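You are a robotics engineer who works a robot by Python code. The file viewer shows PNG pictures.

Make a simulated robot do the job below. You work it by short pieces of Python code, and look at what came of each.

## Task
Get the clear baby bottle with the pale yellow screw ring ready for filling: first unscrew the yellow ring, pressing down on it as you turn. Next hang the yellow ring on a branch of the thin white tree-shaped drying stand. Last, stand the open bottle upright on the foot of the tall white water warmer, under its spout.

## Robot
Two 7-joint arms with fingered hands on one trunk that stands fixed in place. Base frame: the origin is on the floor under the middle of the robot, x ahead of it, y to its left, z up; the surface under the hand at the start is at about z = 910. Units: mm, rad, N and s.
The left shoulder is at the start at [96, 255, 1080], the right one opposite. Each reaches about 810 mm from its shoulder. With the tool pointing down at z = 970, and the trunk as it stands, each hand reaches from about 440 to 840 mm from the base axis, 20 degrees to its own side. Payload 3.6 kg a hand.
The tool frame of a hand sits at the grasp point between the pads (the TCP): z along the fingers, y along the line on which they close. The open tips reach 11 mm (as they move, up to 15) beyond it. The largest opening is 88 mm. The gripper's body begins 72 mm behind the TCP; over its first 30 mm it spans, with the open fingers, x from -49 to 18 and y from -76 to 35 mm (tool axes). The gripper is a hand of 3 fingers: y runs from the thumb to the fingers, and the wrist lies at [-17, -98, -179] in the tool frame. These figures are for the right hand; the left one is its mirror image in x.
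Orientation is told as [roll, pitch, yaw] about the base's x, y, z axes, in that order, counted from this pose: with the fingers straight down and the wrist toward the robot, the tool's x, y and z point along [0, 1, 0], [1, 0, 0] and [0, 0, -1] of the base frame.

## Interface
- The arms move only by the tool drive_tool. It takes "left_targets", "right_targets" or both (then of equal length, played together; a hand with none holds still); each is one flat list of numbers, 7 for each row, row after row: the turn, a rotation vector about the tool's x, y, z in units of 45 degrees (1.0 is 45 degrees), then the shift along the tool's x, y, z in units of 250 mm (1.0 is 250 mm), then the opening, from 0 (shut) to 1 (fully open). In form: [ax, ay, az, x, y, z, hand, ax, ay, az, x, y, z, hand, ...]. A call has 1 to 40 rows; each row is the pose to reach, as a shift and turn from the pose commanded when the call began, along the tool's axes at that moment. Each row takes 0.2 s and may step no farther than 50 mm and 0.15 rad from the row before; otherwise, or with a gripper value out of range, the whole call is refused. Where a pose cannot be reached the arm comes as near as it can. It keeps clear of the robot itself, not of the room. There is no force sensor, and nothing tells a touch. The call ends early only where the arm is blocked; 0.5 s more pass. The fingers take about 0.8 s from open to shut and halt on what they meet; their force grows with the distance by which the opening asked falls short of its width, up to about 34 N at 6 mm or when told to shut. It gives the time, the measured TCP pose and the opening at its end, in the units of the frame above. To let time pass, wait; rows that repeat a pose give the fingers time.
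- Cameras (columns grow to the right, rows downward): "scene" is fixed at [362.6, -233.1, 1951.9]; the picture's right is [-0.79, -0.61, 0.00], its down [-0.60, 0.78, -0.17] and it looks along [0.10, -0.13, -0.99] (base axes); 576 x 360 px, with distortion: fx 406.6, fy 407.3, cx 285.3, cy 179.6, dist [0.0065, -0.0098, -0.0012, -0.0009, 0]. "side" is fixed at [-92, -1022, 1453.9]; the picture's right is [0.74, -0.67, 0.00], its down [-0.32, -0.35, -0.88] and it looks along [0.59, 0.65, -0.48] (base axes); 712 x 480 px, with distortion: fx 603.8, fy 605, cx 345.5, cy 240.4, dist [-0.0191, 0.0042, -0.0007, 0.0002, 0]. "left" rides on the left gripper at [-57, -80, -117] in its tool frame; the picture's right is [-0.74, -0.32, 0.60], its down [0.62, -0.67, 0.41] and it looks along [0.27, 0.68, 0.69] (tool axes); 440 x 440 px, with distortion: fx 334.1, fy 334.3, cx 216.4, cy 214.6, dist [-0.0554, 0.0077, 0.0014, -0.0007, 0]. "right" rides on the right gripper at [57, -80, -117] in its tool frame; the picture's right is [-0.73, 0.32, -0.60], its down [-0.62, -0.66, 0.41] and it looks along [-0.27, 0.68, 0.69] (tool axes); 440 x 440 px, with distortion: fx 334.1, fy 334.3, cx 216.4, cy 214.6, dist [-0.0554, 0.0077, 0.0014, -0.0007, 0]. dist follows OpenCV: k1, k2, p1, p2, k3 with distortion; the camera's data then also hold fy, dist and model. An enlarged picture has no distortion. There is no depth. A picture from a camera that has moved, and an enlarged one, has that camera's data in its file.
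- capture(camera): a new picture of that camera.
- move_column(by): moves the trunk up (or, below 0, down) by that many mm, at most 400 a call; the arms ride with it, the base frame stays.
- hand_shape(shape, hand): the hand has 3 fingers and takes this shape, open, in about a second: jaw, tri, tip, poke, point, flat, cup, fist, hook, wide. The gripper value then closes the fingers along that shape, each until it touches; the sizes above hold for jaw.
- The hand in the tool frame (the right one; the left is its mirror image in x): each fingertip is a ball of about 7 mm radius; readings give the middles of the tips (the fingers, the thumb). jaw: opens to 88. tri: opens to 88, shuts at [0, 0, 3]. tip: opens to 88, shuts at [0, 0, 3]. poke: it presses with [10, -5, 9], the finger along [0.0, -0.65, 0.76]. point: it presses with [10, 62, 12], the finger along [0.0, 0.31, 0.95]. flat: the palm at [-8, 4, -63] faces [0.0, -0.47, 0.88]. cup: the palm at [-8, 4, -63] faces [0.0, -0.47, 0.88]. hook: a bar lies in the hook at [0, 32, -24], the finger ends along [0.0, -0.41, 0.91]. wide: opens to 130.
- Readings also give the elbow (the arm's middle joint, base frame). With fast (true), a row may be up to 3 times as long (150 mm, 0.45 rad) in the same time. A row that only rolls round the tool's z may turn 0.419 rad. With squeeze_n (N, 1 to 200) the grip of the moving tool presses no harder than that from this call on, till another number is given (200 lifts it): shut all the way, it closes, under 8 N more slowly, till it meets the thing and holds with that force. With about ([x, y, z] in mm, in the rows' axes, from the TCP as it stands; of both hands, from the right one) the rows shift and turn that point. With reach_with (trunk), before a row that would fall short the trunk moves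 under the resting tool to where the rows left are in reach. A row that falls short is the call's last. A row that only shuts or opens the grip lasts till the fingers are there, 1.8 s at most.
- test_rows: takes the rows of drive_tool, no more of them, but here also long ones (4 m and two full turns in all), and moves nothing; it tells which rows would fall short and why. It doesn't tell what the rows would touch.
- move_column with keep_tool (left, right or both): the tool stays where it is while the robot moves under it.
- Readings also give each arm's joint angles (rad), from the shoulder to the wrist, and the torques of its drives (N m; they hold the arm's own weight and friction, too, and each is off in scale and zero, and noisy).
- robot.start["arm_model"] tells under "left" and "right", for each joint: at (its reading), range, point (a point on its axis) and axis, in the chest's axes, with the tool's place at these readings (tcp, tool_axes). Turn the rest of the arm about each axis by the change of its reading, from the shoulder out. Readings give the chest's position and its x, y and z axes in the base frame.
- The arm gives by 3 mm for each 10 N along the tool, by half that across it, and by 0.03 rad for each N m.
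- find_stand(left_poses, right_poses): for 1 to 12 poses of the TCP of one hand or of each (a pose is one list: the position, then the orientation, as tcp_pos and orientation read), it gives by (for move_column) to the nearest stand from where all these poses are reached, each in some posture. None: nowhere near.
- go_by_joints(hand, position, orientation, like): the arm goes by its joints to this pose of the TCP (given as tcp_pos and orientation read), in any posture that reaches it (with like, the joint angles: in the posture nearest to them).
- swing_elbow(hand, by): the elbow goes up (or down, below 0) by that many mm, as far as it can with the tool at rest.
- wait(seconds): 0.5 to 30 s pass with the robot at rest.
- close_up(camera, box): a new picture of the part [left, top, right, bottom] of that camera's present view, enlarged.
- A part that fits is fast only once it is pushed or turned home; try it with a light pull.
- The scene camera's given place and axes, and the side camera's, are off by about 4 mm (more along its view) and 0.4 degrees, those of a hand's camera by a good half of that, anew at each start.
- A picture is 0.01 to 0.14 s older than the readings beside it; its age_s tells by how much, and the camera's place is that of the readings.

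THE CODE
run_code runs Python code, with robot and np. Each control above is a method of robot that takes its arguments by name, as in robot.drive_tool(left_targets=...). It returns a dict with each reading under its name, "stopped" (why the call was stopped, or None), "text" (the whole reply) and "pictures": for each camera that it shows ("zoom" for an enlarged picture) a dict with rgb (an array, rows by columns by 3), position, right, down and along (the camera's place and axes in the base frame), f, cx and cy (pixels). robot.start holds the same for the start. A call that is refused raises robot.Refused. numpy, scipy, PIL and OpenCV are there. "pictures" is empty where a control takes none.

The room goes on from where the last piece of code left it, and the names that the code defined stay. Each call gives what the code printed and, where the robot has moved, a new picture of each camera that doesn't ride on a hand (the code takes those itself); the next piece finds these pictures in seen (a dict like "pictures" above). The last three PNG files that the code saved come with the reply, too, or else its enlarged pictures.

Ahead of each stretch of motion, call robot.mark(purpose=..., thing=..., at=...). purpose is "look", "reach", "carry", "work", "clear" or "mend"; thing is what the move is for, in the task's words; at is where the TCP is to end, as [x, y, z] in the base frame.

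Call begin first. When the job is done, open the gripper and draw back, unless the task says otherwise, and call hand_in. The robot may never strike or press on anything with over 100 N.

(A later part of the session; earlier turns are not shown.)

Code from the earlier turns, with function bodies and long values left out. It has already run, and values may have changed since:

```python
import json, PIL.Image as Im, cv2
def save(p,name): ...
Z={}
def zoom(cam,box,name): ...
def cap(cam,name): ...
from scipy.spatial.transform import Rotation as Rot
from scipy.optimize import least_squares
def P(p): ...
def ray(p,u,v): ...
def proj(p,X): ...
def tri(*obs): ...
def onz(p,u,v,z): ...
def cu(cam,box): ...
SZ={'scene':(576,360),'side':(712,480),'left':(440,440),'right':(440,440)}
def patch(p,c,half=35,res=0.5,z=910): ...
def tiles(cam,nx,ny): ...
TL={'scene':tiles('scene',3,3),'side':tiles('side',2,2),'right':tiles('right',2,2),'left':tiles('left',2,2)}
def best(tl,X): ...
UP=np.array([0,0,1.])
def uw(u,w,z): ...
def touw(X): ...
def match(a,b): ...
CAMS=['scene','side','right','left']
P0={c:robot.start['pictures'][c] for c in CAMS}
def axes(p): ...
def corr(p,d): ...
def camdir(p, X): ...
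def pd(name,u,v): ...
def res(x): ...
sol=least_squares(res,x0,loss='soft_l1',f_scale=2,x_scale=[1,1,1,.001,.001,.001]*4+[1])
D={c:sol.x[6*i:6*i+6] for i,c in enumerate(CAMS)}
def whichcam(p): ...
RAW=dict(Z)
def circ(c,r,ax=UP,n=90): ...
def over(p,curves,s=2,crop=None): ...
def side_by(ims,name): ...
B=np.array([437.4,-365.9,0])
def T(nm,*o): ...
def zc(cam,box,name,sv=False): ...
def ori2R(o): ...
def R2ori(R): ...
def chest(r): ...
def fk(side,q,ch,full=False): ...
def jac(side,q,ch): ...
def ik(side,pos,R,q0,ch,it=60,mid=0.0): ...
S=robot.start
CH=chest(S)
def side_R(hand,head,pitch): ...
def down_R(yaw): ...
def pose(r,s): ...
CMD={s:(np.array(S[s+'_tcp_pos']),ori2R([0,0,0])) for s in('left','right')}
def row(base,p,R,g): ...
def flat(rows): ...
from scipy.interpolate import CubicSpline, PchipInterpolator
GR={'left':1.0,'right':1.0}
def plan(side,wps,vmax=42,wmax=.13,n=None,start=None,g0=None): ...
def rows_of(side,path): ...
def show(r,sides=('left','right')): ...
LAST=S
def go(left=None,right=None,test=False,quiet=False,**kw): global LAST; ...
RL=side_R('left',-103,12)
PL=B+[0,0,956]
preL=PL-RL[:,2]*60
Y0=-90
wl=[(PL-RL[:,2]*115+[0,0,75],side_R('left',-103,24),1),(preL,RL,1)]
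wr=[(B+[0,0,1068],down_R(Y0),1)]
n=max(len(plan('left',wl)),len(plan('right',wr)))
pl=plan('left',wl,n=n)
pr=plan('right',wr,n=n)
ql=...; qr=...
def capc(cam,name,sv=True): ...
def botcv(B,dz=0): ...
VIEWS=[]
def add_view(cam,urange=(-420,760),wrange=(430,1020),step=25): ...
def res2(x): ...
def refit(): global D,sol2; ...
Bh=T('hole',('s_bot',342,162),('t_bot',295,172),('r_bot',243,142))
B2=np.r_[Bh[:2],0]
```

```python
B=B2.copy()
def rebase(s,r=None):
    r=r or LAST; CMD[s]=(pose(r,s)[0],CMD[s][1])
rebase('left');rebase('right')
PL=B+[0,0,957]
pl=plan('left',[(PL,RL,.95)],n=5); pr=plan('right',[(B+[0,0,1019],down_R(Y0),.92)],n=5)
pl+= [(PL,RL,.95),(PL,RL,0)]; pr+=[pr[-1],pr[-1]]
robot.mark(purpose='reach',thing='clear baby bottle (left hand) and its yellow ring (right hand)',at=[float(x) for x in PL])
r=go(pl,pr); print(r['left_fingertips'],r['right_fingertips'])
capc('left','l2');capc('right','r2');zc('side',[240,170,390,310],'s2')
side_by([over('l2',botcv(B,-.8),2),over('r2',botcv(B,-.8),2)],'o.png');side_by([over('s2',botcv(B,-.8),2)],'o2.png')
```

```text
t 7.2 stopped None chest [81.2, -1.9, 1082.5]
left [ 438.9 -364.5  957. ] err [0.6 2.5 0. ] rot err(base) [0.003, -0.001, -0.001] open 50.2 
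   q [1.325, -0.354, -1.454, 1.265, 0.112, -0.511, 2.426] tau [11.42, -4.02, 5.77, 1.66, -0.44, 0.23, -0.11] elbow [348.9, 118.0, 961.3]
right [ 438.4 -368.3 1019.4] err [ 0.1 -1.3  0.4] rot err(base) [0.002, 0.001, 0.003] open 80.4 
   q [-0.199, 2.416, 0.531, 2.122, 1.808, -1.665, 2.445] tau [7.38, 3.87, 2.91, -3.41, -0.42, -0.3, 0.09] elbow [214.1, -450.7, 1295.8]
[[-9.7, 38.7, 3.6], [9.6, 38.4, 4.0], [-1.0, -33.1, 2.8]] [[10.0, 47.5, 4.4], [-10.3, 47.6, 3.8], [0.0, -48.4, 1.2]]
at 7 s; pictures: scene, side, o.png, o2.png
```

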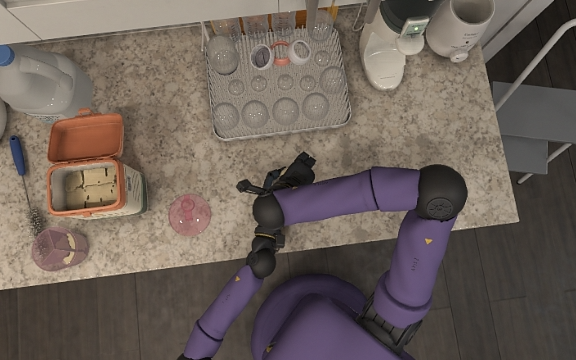

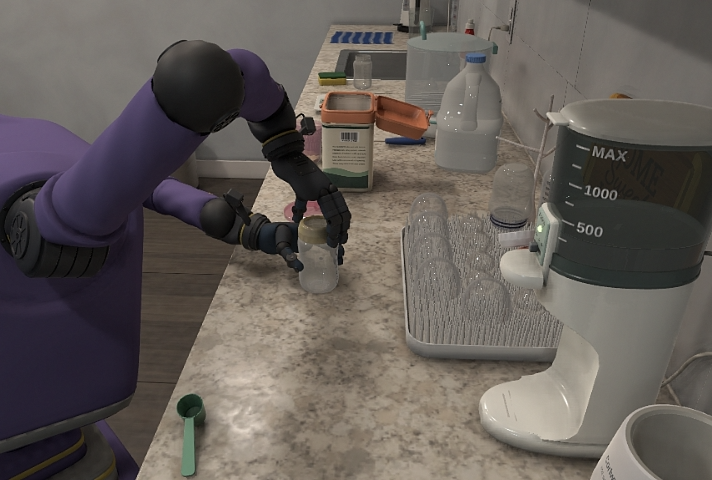

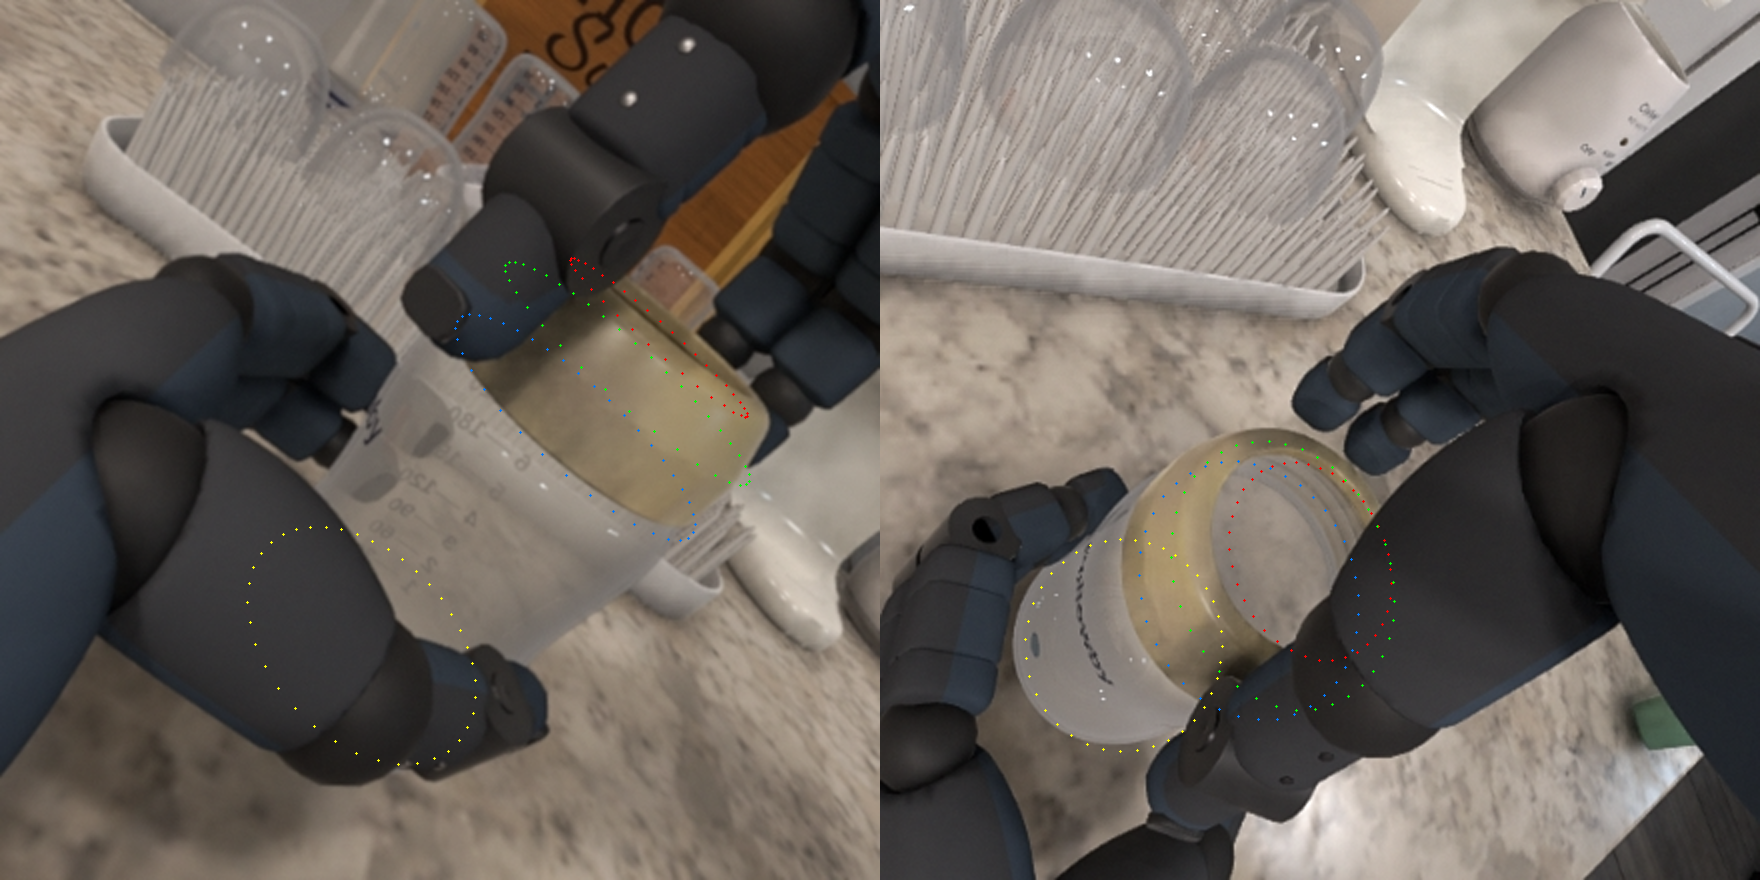

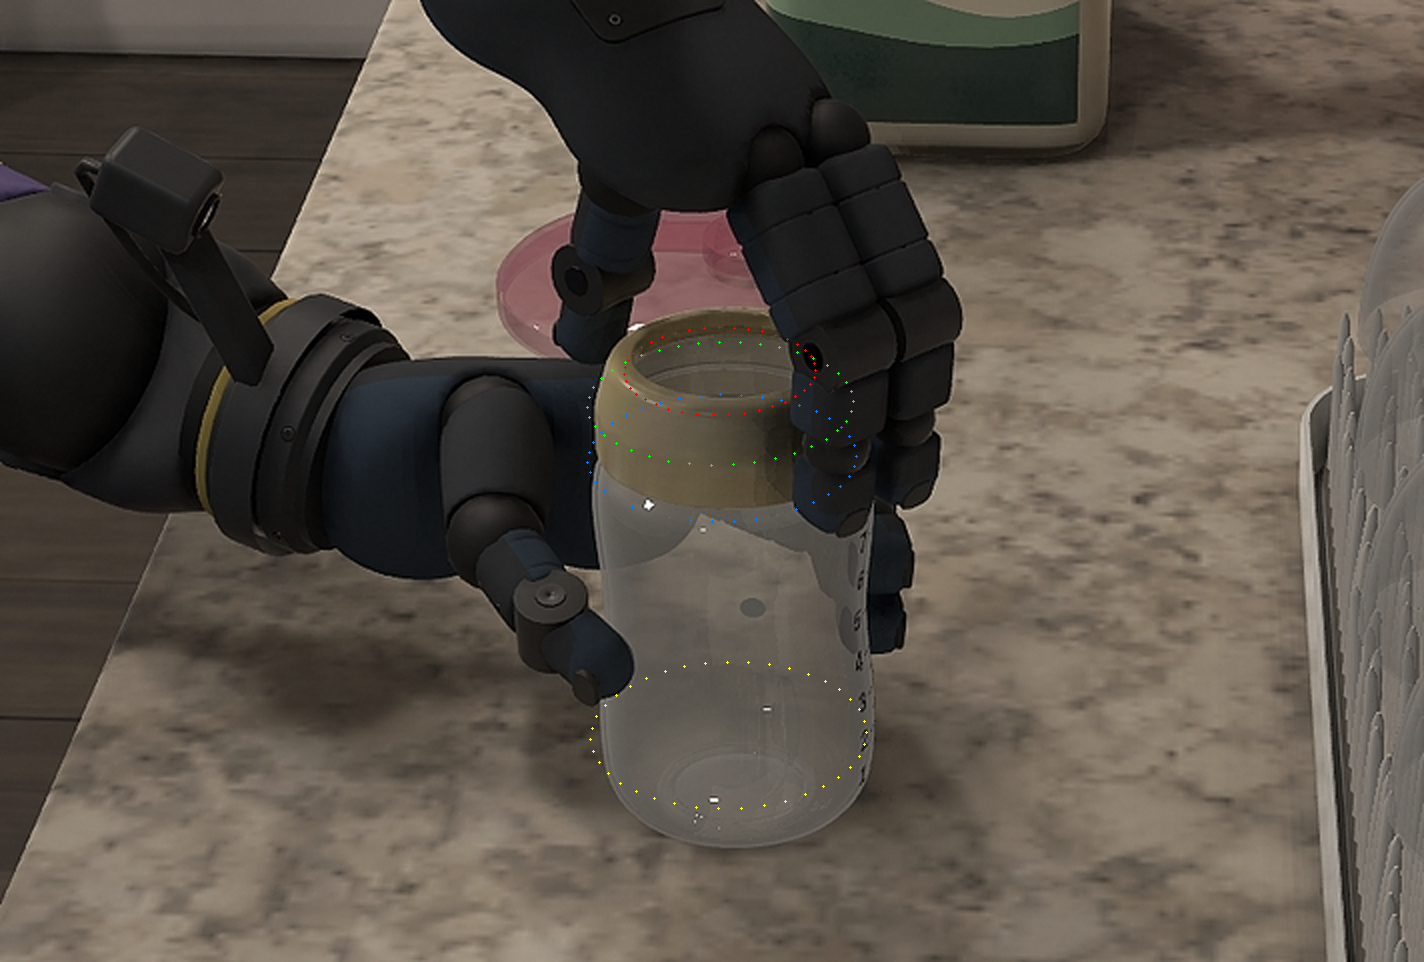

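```python
def ymask(p,th=None):
    im=cv2.GaussianBlur(P(p)['rgb'],(0,0),1.0).astype(np.float32); s=im.sum(2)+1
    y=(im[...,1]-im[...,2])/s*3; return y,s/3
def edges(p,roi,th=.24,dark=75,maxn=250):
    y,v=ymask(p); m=((y>th)&(v>45)&roi).astype(np.uint8); m=cv2.morphologyEx(m,cv2.MORPH_OPEN,np.ones((3,3)))
    n,lab,st,_=cv2.connectedComponentsWithStats(m); m=np.isin(lab,[i for i in range(1,n) if st[i,4]>300]).astype(np.uint8)
    cs,_=cv2.findContours(m,cv2.RETR_LIST,cv2.CHAIN_APPROX_NONE); 
    if not cs: return np.zeros((0,2))
    pts=np.vstack([c[:,0] for c in cs if len(c)>40]); dk=cv2.dilate(((v<dark)&(m==0)).astype(np.uint8),np.ones((9,9))); ro=cv2.erode(roi.astype(np.uint8),np.ones((5,5)),borderValue=0)
    pts=pts[(dk[pts[:,1],pts[:,0]]==0)&(ro[pts[:,1],pts[:,0]]>0)]; return pts[::max(1,len(pts)//maxn)].astype(float)
PROF=np.array([[27.8,0],[30.5,0],[30.5,12.5],[28.3,20.5],[26.5,23],[22.5,23.6],[21.5,22.5],[21.5,21],[27.8,19]])  # r, height over the ring's lower edge
def sdf2(r,z,prof):
    p=np.stack([r,z],-1)[...,None,:]; a=prof; b=np.roll(prof,-1,0); e=b-a; w=p-a
    t=np.clip((w*e).sum(-1)/(e*e).sum(-1),0,1); d=np.linalg.norm(w-t[...,None]*e,axis=-1).min(-1)
    c=((a[:,1]>p[...,1])!=(b[:,1]>p[...,1]))&(p[...,0]<a[:,0]+(p[...,1]-a[:,1])*e[:,0]/np.where(e[:,1]==0,1e-9,e[:,1]))
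    return np.where(c.sum(-1)%2==1,-d,d)
def ringres(rays,c,ax,prof):
    o,d=rays; t0=((c-o)*d).sum(1); ts=t0[:,None]+np.linspace(-40,40,81)
    def f(ts):
        X=o[:,None]+d[:,None]*ts[...,None]-c; z=X@ax; return sdf2(np.sqrt(np.maximum((X*X).sum(-1)-z*z,0)),z,prof)
    s=f(ts); k=s.argmin(1); return f(ts[np.arange(len(k)),k][:,None]+np.linspace(-1,1,9)).min(1)
def getrays(names,c,ax,th=.24):
    O=[];Dd=[];E={}
    for nm in names:
        p=P(nm); roi=np.zeros(p['rgb'].shape[:2],np.uint8); uv=proj(p,np.vstack([circ(c-ax*7,38,ax),circ(c+ax*31,36,ax)]))
        cv2.fillConvexPoly(roi,cv2.convexHull(uv.astype(np.int32)),1); e=edges(p,roi>0,th,maxn=120); E[nm]=e
        for u,v in e: o,d=ray(p,u,v);O.append(o);Dd.append(d)
    return (np.array(O),np.array(Dd)),E
def fitring(names,c,ax=UP,tilt=True,th=.24,draw='o.png'):
    c=np.array(c,float);ax=np.array(ax,float); rays,E=getrays(names,c,ax,th); a=np.cross(ax,[1,.1,.05]);a/=np.linalg.norm(a);b=np.cross(ax,a)
    def un(x): n=ax+(x[3]*a+x[4]*b)/50; return c+x[:3],n/np.linalg.norm(n)
    s=least_squares(lambda x:np.r_[ringres(rays,*un(x),PROF),x[:3]*.05,x[3:]*(.1 if tilt else 30)],np.zeros(5),loss='cauchy',f_scale=1.5,diff_step=None,x_scale=1,max_nfev=15)
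    s=least_squares(lambda x:np.r_[ringres(rays,*un(x),PROF),x[:3]*.05,x[3:]*(.1 if tilt else 30)],s.x,loss='cauchy',f_scale=.4,max_nfev=15)
    cc,n=un(s.x); print('ring',cc.round(2),'axis',n.round(3).tolist(),'med res',np.median(np.abs(s.fun[:-5])).round(2),{k:len(v) for k,v in E.items()})
    if draw:
        ims=[]
        for nm in names:
            im=over(nm,[circ(cc+n*PROF[i,1],PROF[i,0],n,60) for i in(1,2,4,6)],1)
            for u,v in E[nm]: cv2.circle(im,(int(u),int(v)),1,(255,0,255),-1)
            ims.append(im)
        side_by(ims,draw)
    return cc,n
c0,n0=fitring(['l1_b','r1_b','s_bot','t_bot'],B+[0,0,1004.3],tilt=False,draw='o2.png')
def zat(cam,X,half,name):
    p=corr(robot.capture(camera=cam)['pictures'][cam],D[cam]); u,v=proj(p,X)[0]; W_,H_=SZ[cam]
    hs=half/np.linalg.norm(np.array(X)-p['position'])*p['f']; hs=min(hs,H_/2-1); u=np.clip(u,hs,W_-hs); v=np.clip(v,hs,H_-hs)
    return zc(cam,[u-hs,v-hs,u+hs,v+hs],name)
for cam,nm in(('left','l2b'),('right','r2b'),('side','s2b')): zat(cam,B+[0,0,1014],55,nm)
c1,n1=fitring(['l2b','r2b','s2b'],c0+[2,1,1])
```

```text
ring [ 437.56 -367.06 1003.56] axis [0.0, 0.0, 1.0] med res 1.25 {'l1_b': 121, 'r1_b': 123, 's_bot': 149, 't_bot': 128}
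ring [ 440.62 -366.78 1004.75] axis [0.065, 0.04, 0.997] med res 1.28 {'l2b': 130, 'r2b': 135, 's2b': 132}
at 7 s; pictures: o.png
```

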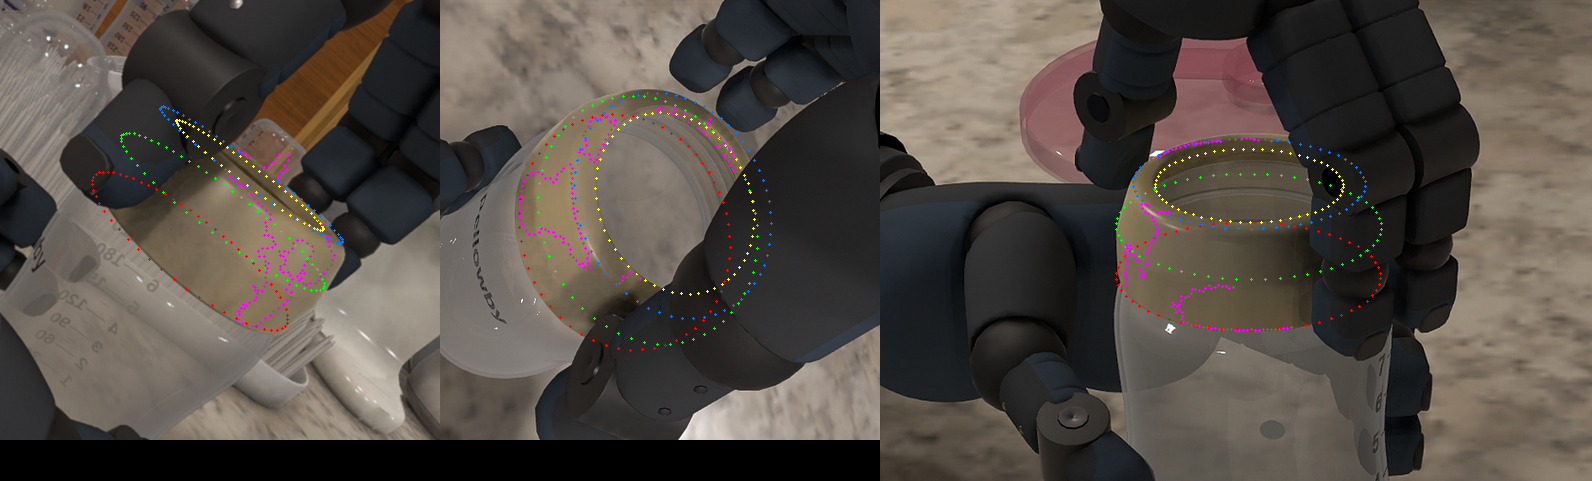

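```python
ims=[]
for nm in['l1_b','r1_b','s_bot','l2b','r2b','s2b']:
    y,v=ymask(nm); ims.append(cv2.resize(cv2.applyColorMap(np.clip(y/.32*255,0,255).astype(np.uint8),cv2.COLORMAP_JET)[...,::-1],None,fx=.6,fy=.6))
side_by(ims,'y.png')
c0,n0=fitring(['l1_b','r1_b','s_bot'],B+[0,0,1004.3],tilt=False,th=.15,draw='o2.png')
c1,n1=fitring(['l2b','r2b','s2b'],c0+[2,1,1],th=.15)
```

```text
ring [ 438.49 -366.94 1004.2 ] axis [-0.0, 0.0, 1.0] med res 0.21 {'l1_b': 130, 'r1_b': 123, 's_bot': 125}
ring [ 441.84 -366.28 1004.77] axis [0.022, 0.023, 1.0] med res 0.22 {'l2b': 131, 'r2b': 124, 's2b': 143}
at 7 s; pictures: y.png, o2.png, o.png
```

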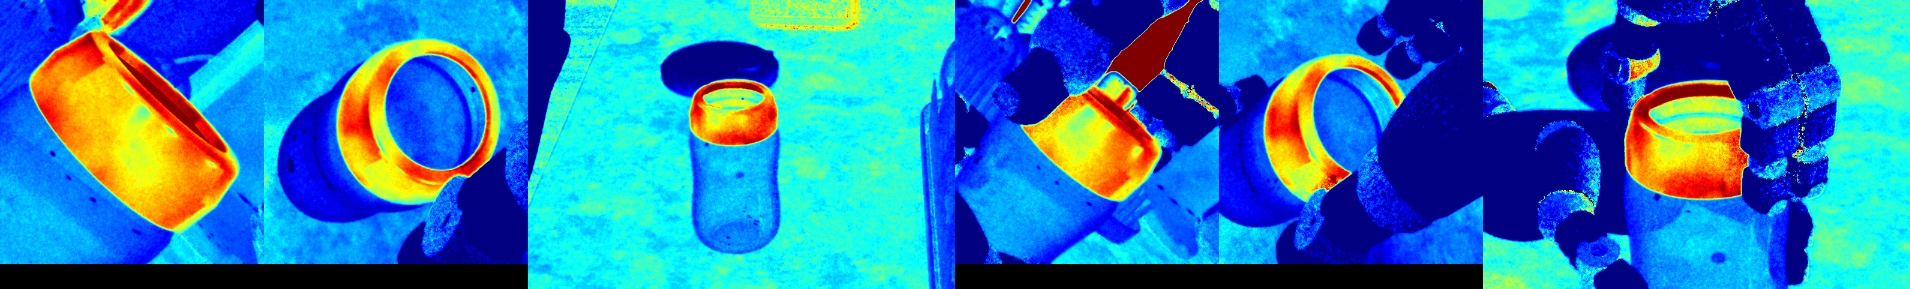

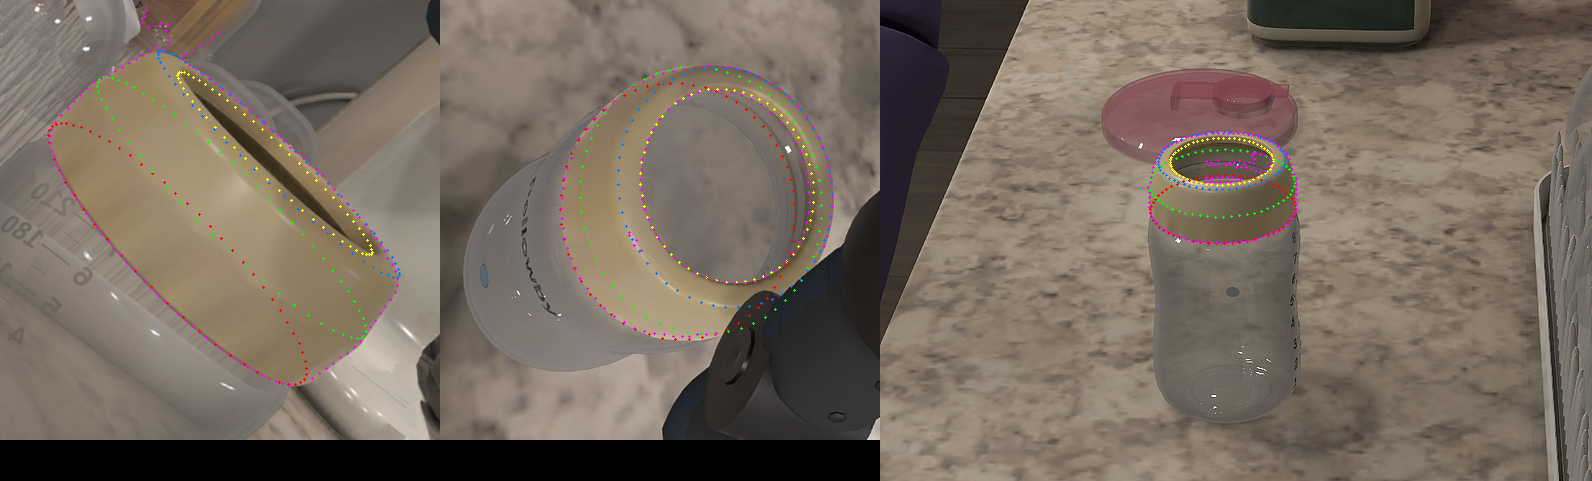

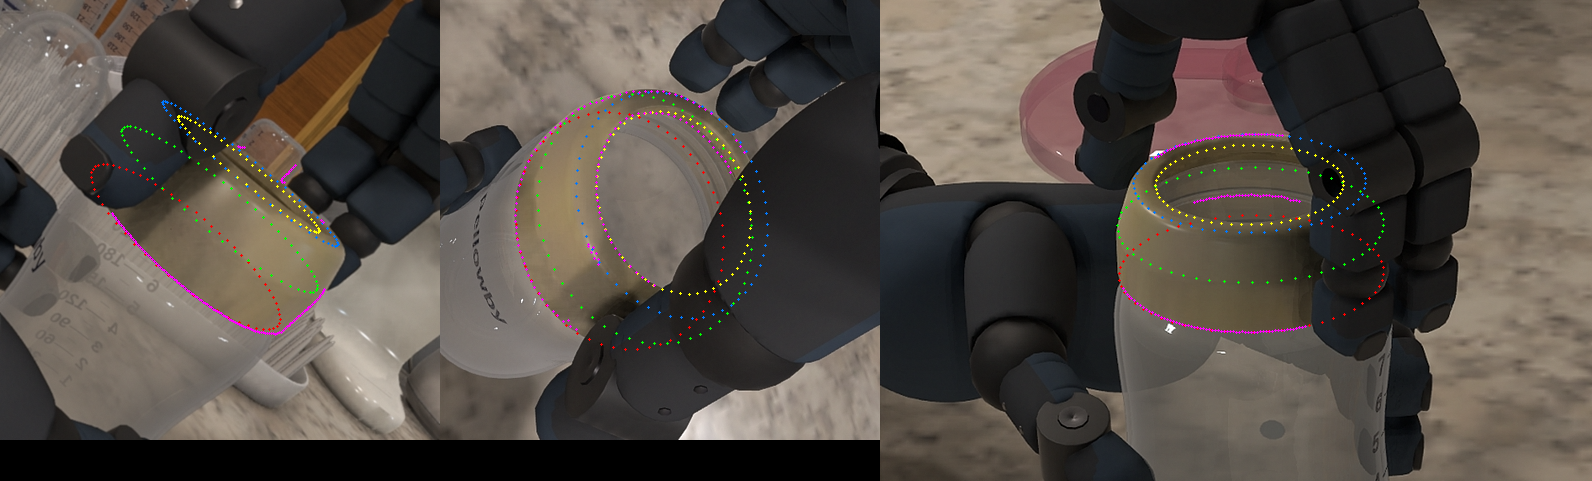

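```python
C=np.array([441.2,-366.8,0]); rebase('right'); ZG=1016.5
robot.mark(purpose='reach',thing='yellow ring',at=[441.2,-366.8,ZG])
g=(C+[0,0,ZG],down_R(Y0))
r=go(right=[(*g,.85),(*g,0)]); print(r['right_fingertips'])
robot.mark(purpose='work',thing='yellow ring: press down and unscrew',at=[441.2,-366.8,ZG-8])
r=go(right=[(C+[0,0,ZG-d],down_R(Y0),0) for d in(4,8)]); print(r['right_fingertips']); show(r,['left'])
def ringlook(tag,c,ax=UP,cams=('left','right','side'),tilt=True):
    nms=[]
    for cam in cams: nm=cam[0]+tag; zat(cam,np.array(c)+np.array(ax)*10,55,nm); nms.append(nm)
    return fitring(nms,c,ax,th=.15,tilt=tilt)
c2,n2=ringlook('3b',c1)
```

```text
t 9.2 stopped None chest [81.3, -1.9, 1082.4]
right [ 441.5 -366.8 1015.3] err [ 0.3  0.  -1.2] rot err(base) [0.004, 0.0, 0.003] open 48.7 
   q [-0.211, 2.423, 0.532, 2.119, 1.808, -1.656, 2.454] tau [7.87, 4.0, 2.98, -3.2, -0.27, -0.38, 0.05] elbow [216.5, -446.5, 1291.7]
[[10.2, 34.3, 2.5], [-10.5, 33.9, 3.2], [0.3, -34.1, 3.3]]
t 9.8 stopped None chest [79.6, -1.5, 1083.2]
right [ 441.7 -366.6 1015.3] err [0.5 0.2 6.8] rot err(base) [0.0, -0.006, 0.001] open 45.4 
   q [-0.218, 2.424, 0.531, 2.119, 1.801, -1.651, 2.463] tau [1.99, 2.89, 0.36, -0.49, 0.55, 1.45, -0.04] elbow [219.8, -446.4, 1296.5]
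[[10.2, 34.3, 2.5], [-10.5, 33.9, 3.2], [-2.0, -33.7, 2.8]]
t 9.8 stopped None chest [79.6, -1.5, 1083.2]
left [ 438.8 -364.2  957.1] err [0.5 2.8 0.1] rot err(base) [0.003, -0.001, 0.001] open 49.6 
   q [1.321, -0.356, -1.454, 1.26, 0.108, -0.51, 2.426] tau [10.29, -5.14, 5.82, 1.92, -0.37, 0.55, -0.1] elbow [348.9, 118.0, 961.3]
ring [ 442.38 -366.38 1004.89] axis [-0.001, 0.05, 0.999] med res 0.17 {'l3b': 128, 'r3b': 144, 's3b': 167}
at 10 s; pictures: scene, side, o.png
```

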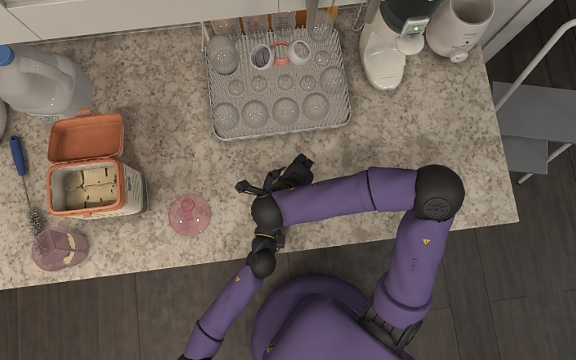

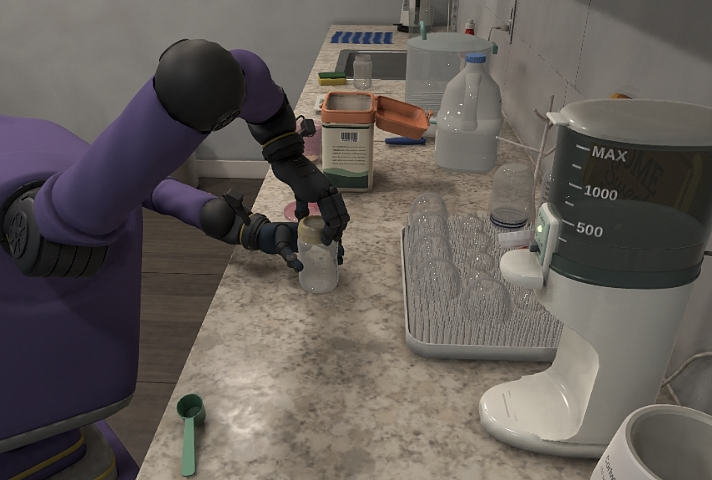

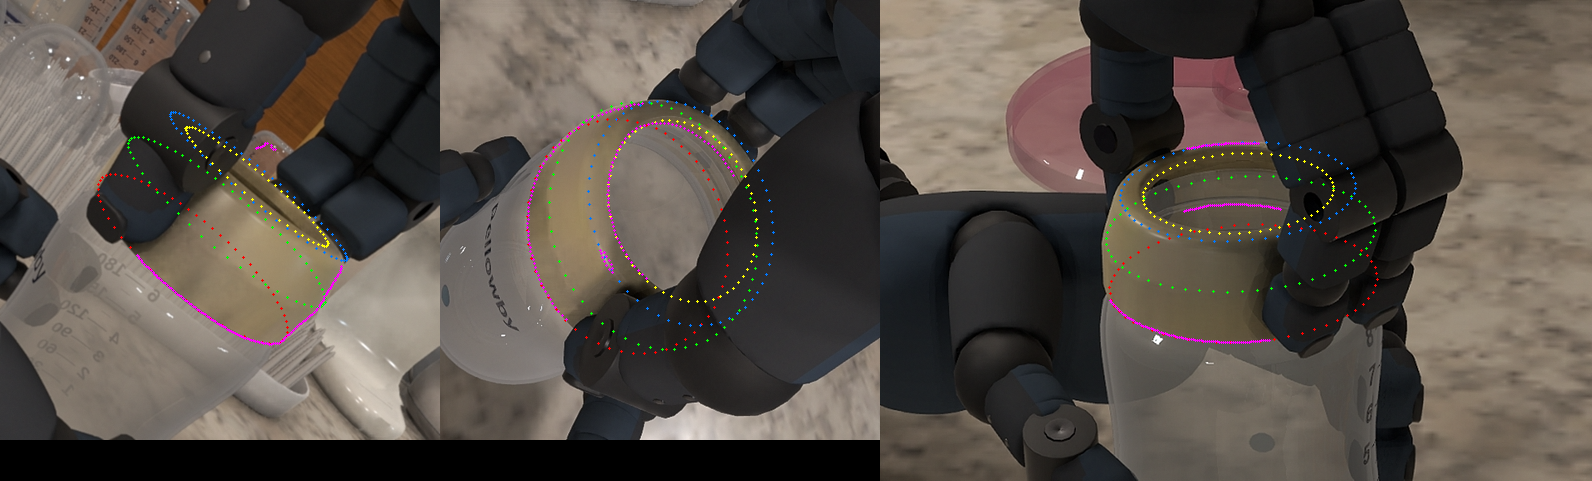

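```python
def turn(y0,y1,z0,z1,g=0,step=.16,c=None):
    c=C if c is None else c
    n=int(np.ceil(abs(np.radians(y1-y0))/step))+1
    k=np.arange(n)+.5; v=np.minimum(1,np.minimum(k,n-k)/1.0); t=np.cumsum(v)/v.sum()
    return [(c+[0,0,z0+(z1-z0)*x],down_R(y0+(y1-y0)*x),g) for x in t]
r=go(right=turn(-90,-45,ZG-8,ZG-8,step=.12)); print(r['right_fingertips']); show(r,['left'])
c3,n3=ringlook('4b',c2)
```

```text
t 11.9 stopped None chest [80.0, -1.9, 1083.4]
right [ 443.9 -363.9 1014.4] err [2.7 2.9 5.9] rot err(base) [0.004, -0.004, -0.013] open 44.4 
   q [-0.045, 2.126, 0.492, 2.328, 1.454, -1.463, 1.812] tau [2.3, 4.29, -0.77, -0.85, 0.14, -0.74, -0.22] elbow [159.9, -513.0, 1243.8]
[[9.8, 32.2, 2.2], [-8.9, 33.0, 2.6], [-5.2, -35.2, 1.7]]
t 11.9 stopped None chest [80.0, -1.9, 1083.4]
left [ 436.4 -367.6  957.3] err [-1.9 -0.6  0.3] rot err(base) [0.003, -0.002, 0.008] open 46.2 
   q [1.309, -0.368, -1.449, 1.255, 0.087, -0.52, 2.429] tau [11.03, -2.63, 5.94, 1.86, -0.35, 0.24, -0.06] elbow [350.1, 116.4, 958.2]
ring [ 440.29 -366.93 1004.99] axis [-0.012, 0.026, 1.0] med res 0.25 {'l4b': 146, 'r4b': 159, 's4b': 140}
at 12 s; pictures: scene, side, o.png
```

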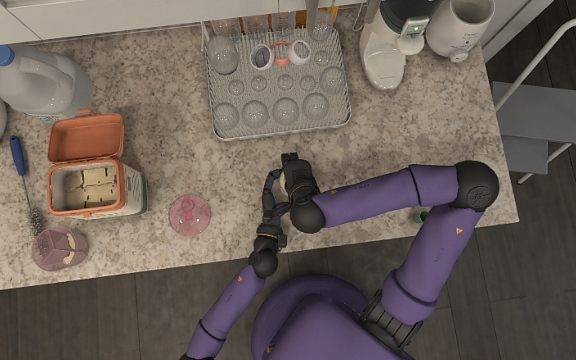

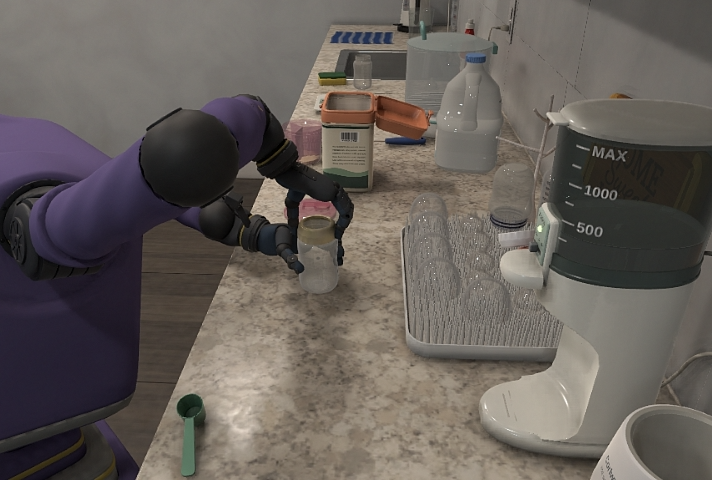

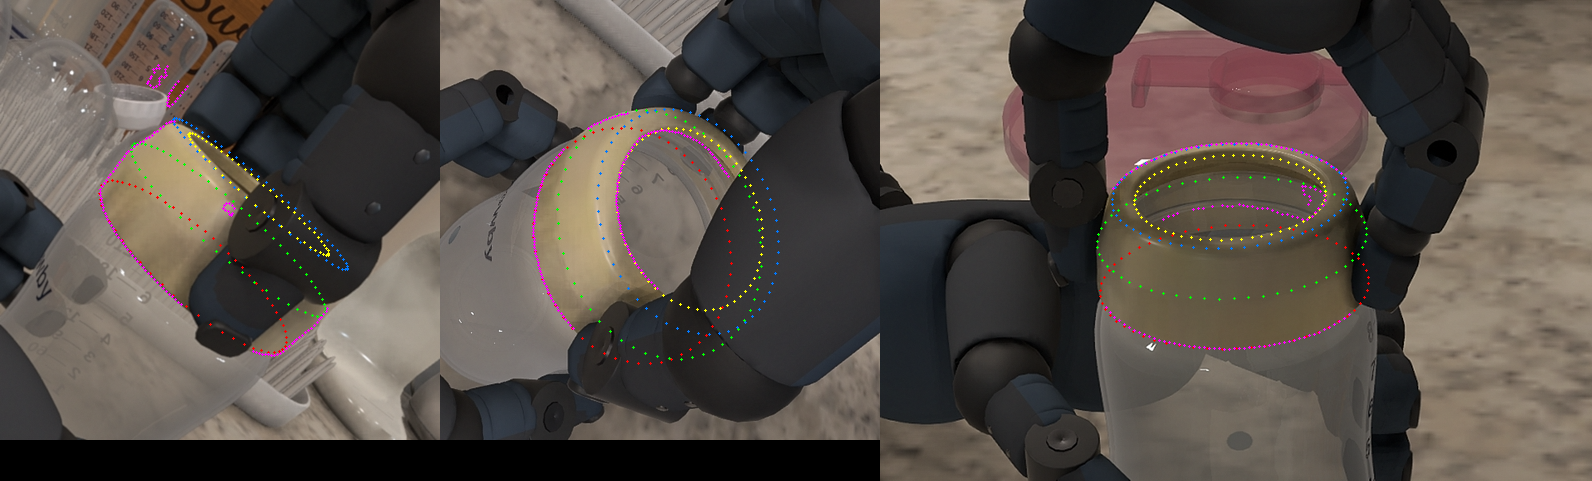

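```python
def unwrap(nm,c,ax,h0=-45,h1=24):
    p=P(nm); a=np.array([1.,0,0]);a-=ax*(a@ax);a/=np.linalg.norm(a);b=np.cross(ax,a)
    th=np.radians(np.arange(-180,180,.25)); hs=np.arange(h1,h0,-.25)
    rr=np.interp(hs,[-60,-40,-25,-12,-3,-.01,0,12.5,20.5,23,24],[31,30,30.5,32,31,30,30.5,30.5,28.3,26.5,24])
    nrm=np.outer(np.cos(th),a)+np.outer(np.sin(th),b)
    X=c+hs[:,None,None]*ax+rr[:,None,None]*nrm[None]
    uv=proj(p,X.reshape(-1,3)).reshape(len(hs),len(th),2).astype(np.float32)
    im=cv2.remap(p['rgb'],uv[...,0],uv[...,1],cv2.INTER_CUBIC)
    im[((p['position']-X)*nrm[None]).sum(-1)<0]=0; return im
def enh(im):
    g=cv2.cvtColor(im,cv2.COLOR_RGB2GRAY).astype(np.float32); g=cv2.GaussianBlur(g,(0,0),1.5)
    h=(g-cv2.GaussianBlur(g,(0,0),sigmaX=12,sigmaY=1))/(g+10)*3000+128; return np.repeat(np.clip(h,0,255).astype(np.uint8)[...,None],3,2)
L=[('l1_b',c0,n0),('l2b',c1,n1),('l3b',c2,n2),('l4b',c3,n3),('r1_b',c0,n0),('r3b',c2,n2),('r4b',c3,n3),('s2b',c1,n1),('s4b',c3,n3)]
Im.fromarray(np.vstack([np.vstack([enh(unwrap(*l,h0=-2)),np.zeros((4,1440,3),np.uint8)]) for l in L])).save('o.png')
zat('right',c3+[0,0,10],32,'r4c');zat('left',c3+[0,0,0],60,'l4c')
side_by([over('r3b',[],2),over('r4b',[],2)],'o2.png'); side_by([over('l3b',[],2),over('l4b',[],2)],'o3.png')
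```

```text
at 12 s; pictures: o.png, o2.png, o3.png
```

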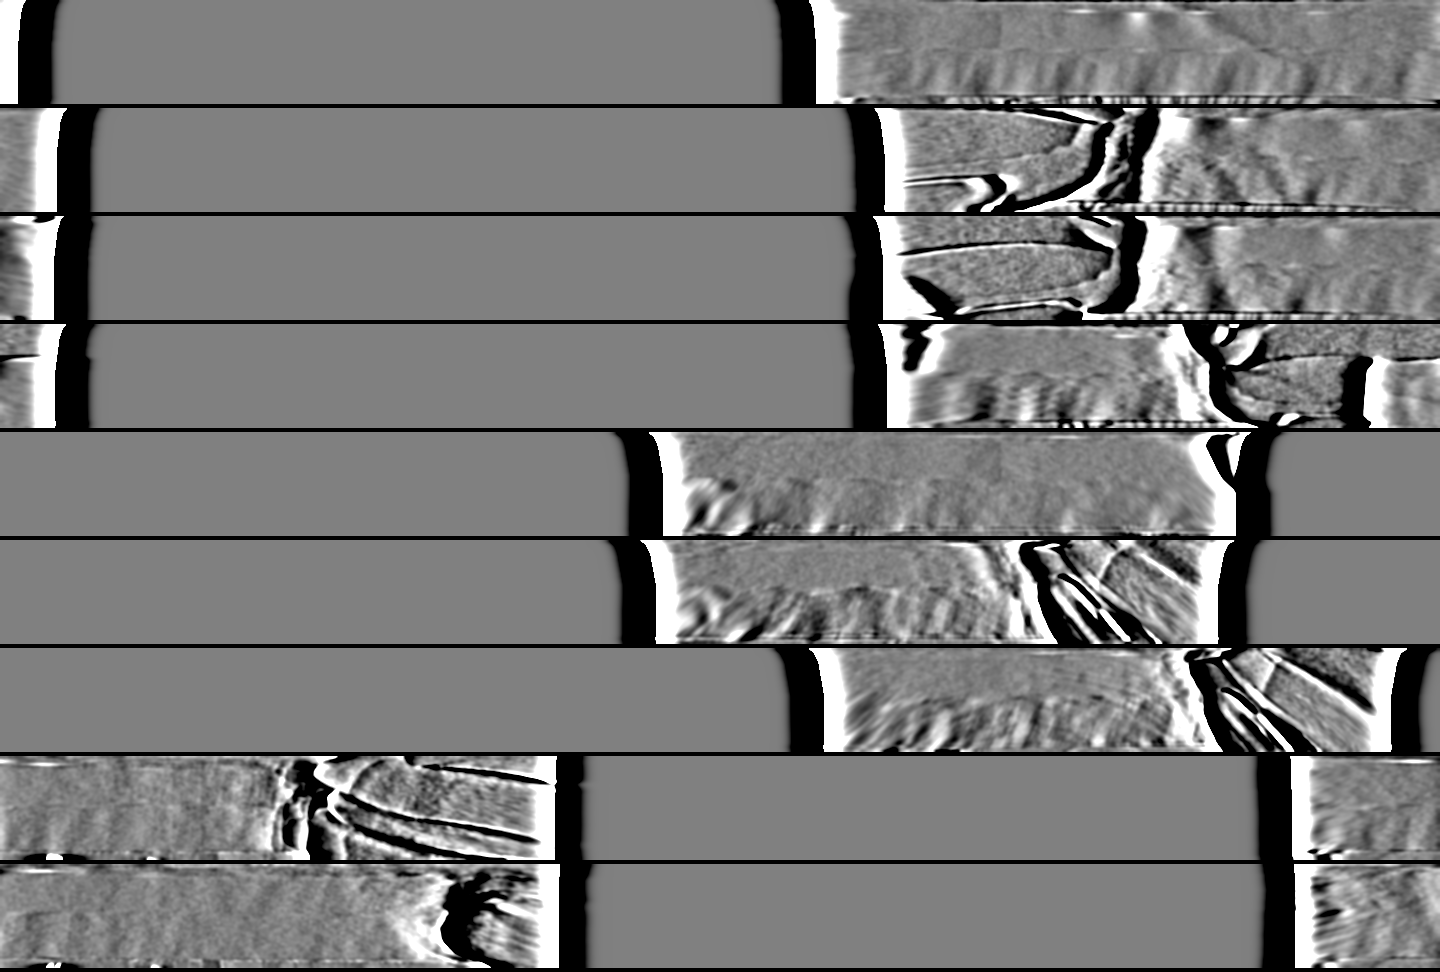

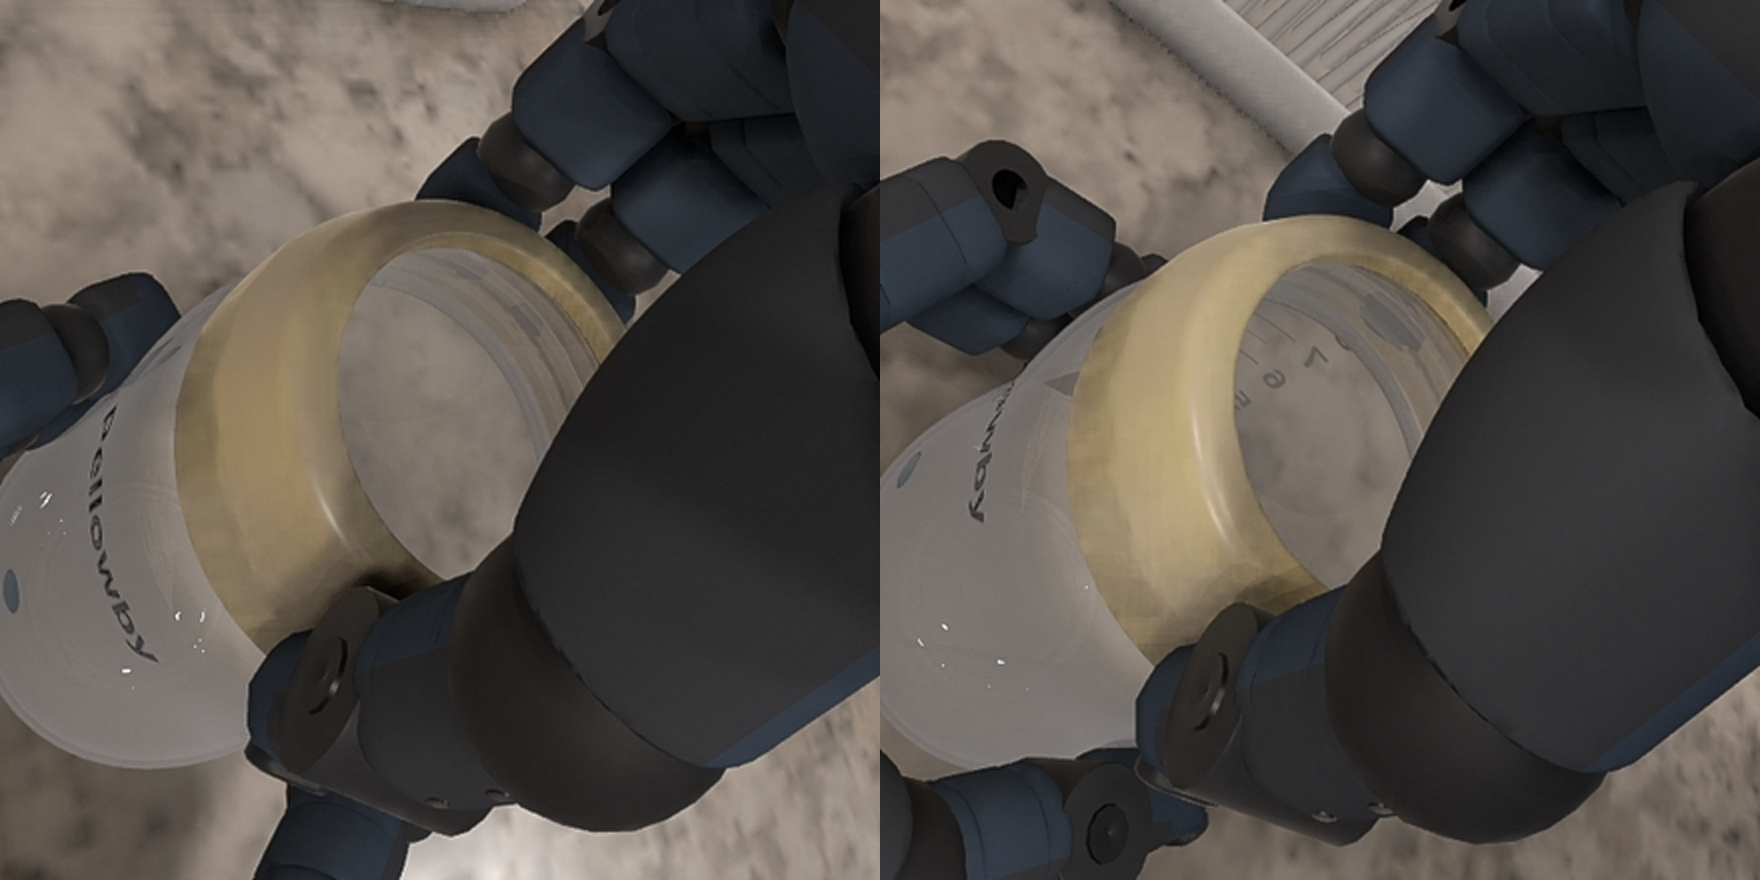

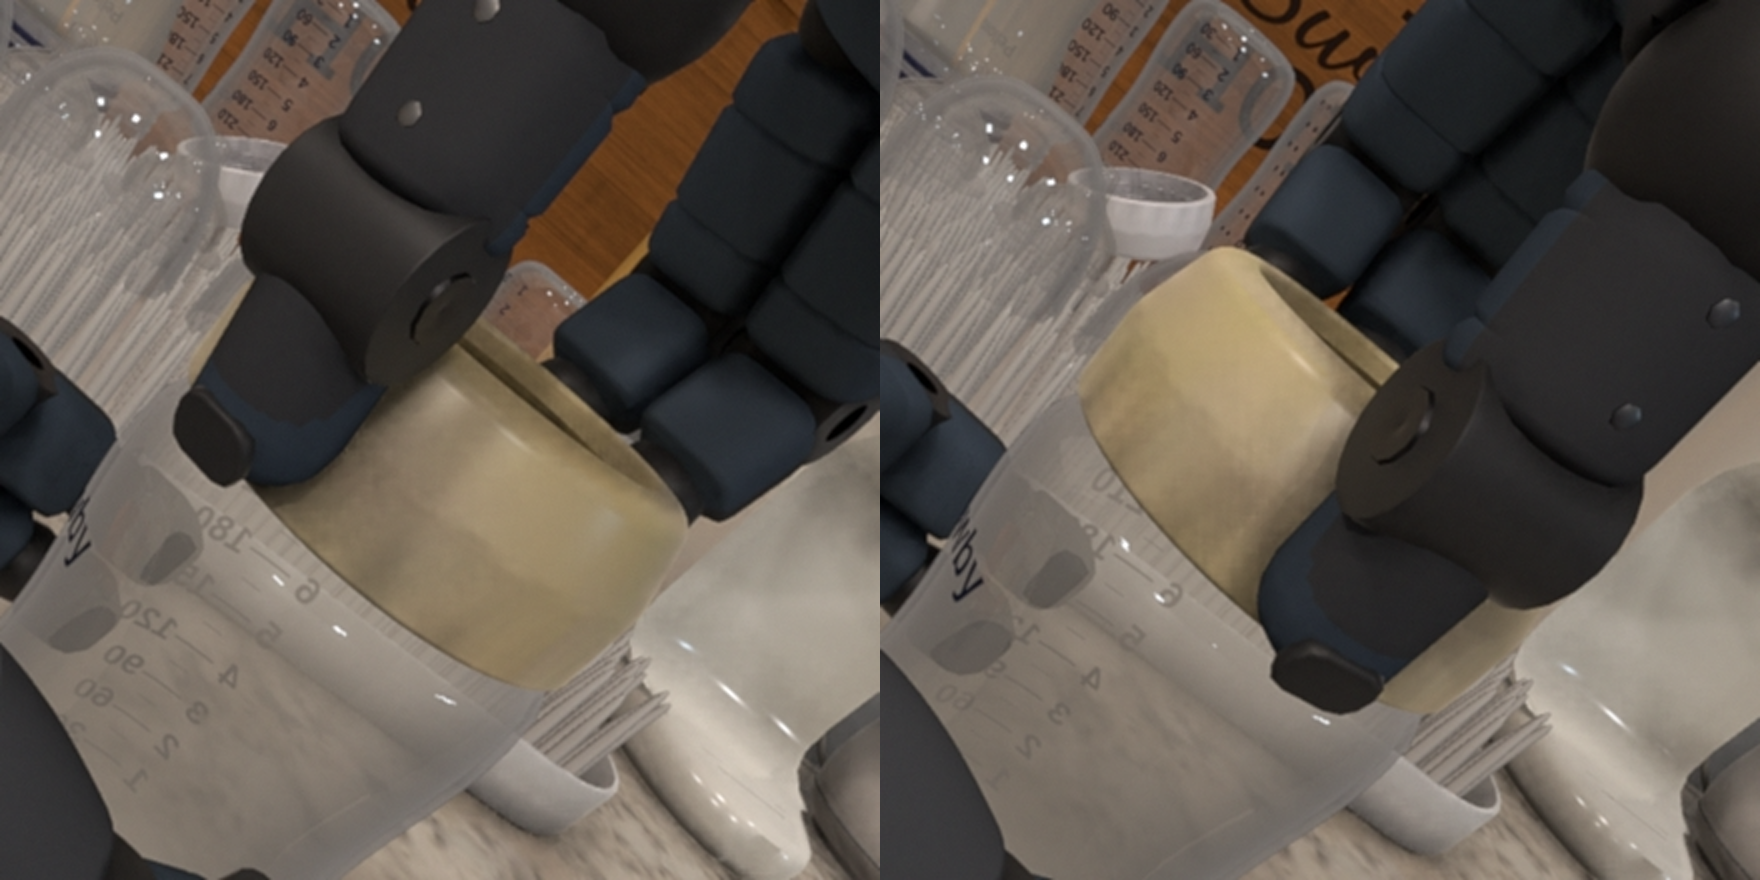

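```python
def tex(nm,c,ax,h0=1.5,h1=20,mode='lum'):
    im=unwrap(nm,c,ax,h0,h1).astype(np.float32); s=im.sum(2)+1; m=((im[...,1]-im[...,2])/s*3>.17)&(s>200)
    m=cv2.erode(m.astype(np.uint8),np.ones((3,25)),borderValue=1).astype(np.float32)
    g=np.log(s) if mode=='lum' else (im[...,0]-im[...,1])/s*3
    def bl(x,sx,sy): return cv2.GaussianBlur(x*m,(0,0),sigmaX=sx,sigmaY=sy)/(cv2.GaussianBlur(m,(0,0),sigmaX=sx,sigmaY=sy)+1e-6)
    h=(bl(g,2,2)-bl(g,14,2)) if mode=='lum' else (bl(g,5,4)-bl(g,60,4))
    sd=h[m>0].std(); return np.clip(h/sd,-2.5,2.5)*m,m
def shift(A,Bq,lo=-30,hi=120):
    out=[]
    for s in np.arange(lo,hi,.5):
        b=np.roll(Bq[0],-int(s*4),1);mb=np.roll(Bq[1],-int(s*4),1);mm=A[1]*mb
        if mm.sum()<4000: out.append((-1,s,0));continue
        out.append(((A[0]*b).sum()/np.sqrt((A[0]**2*mm).sum()*(b**2*mm).sum()),s,mm.sum()))
    sc=np.array([o[0] for o in out]); pk=[i for i in range(1,len(sc)-1) if sc[i]>sc[i-1] and sc[i]>=sc[i+1]]; pk.sort(key=lambda i:-sc[i])
    return [(float(out[i][1]),round(float(out[i][0]),2)) for i in pk[:3]]
for mode in('lum','col'):
    for a,b in[(('r1_b',c0,n0),('r3b',c2,n2)),(('r3b',c2,n2),('r4b',c3,n3)),(('r1_b',c0,n0),('r4b',c3,n3)),(('l1_b',c0,n0),('l4b',c3,n3)),(('r1_b',c0,n0),('l4b',c3,n3)),(('s2b',c1,n1),('s4b',c3,n3))]:
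        print(mode,a[0],b[0],shift(tex(*a,mode=mode),tex(*b,mode=mode)))
Im.fromarray(np.vstack([unwrap(*l,h0=-30,h1=0) for l in[('r1_b',c0,n0),('r3b',c2,n2),('r4b',c3,n3),('l3b',c2,n2),('l4b',c3,n3)]])).save('o.png')
```

```text
lum r1_b r3b [(48.5, 0.23), (-0.5, 0.14), (-28.5, 0.11)]
lum r3b r4b [(41.0, 0.37), (-17.5, 0.28), (-26.0, 0.27)]
lum r1_b r4b [(89.5, 0.31), (49.0, 0.31), (69.5, 0.27)]
lum l1_b l4b [(-20.0, 0.53), (21.0, 0.46), (0.5, 0.46)]
lum r1_b l4b [(-13.0, 0.35), (50.0, 0.32), (6.5, 0.31)]
lum s2b s4b [(-0.5, 0.33), (39.5, 0.23), (48.5, 0.18)]
col r1_b r3b [(-0.5, 0.75), (60.5, 0.57), (-29.0, 0.18)]
col r3b r4b [(40.0, 0.62), (71.5, 0.33), (-20.5, 0.31)]
col r1_b r4b [(40.0, 0.55), (92.5, 0.5), (14.5, 0.24)]
col l1_b l4b [(-1.0, 0.31), (66.5, 0.2), (39.0, 0.18)]
col r1_b l4b [(41.5, 0.58), (4.0, 0.34), (99.0, 0.33)]
col s2b s4b [(40.0, 0.8), (118.5, 0.73), (80.0, 0.66)]
at 12 s; pictures: o.png
```

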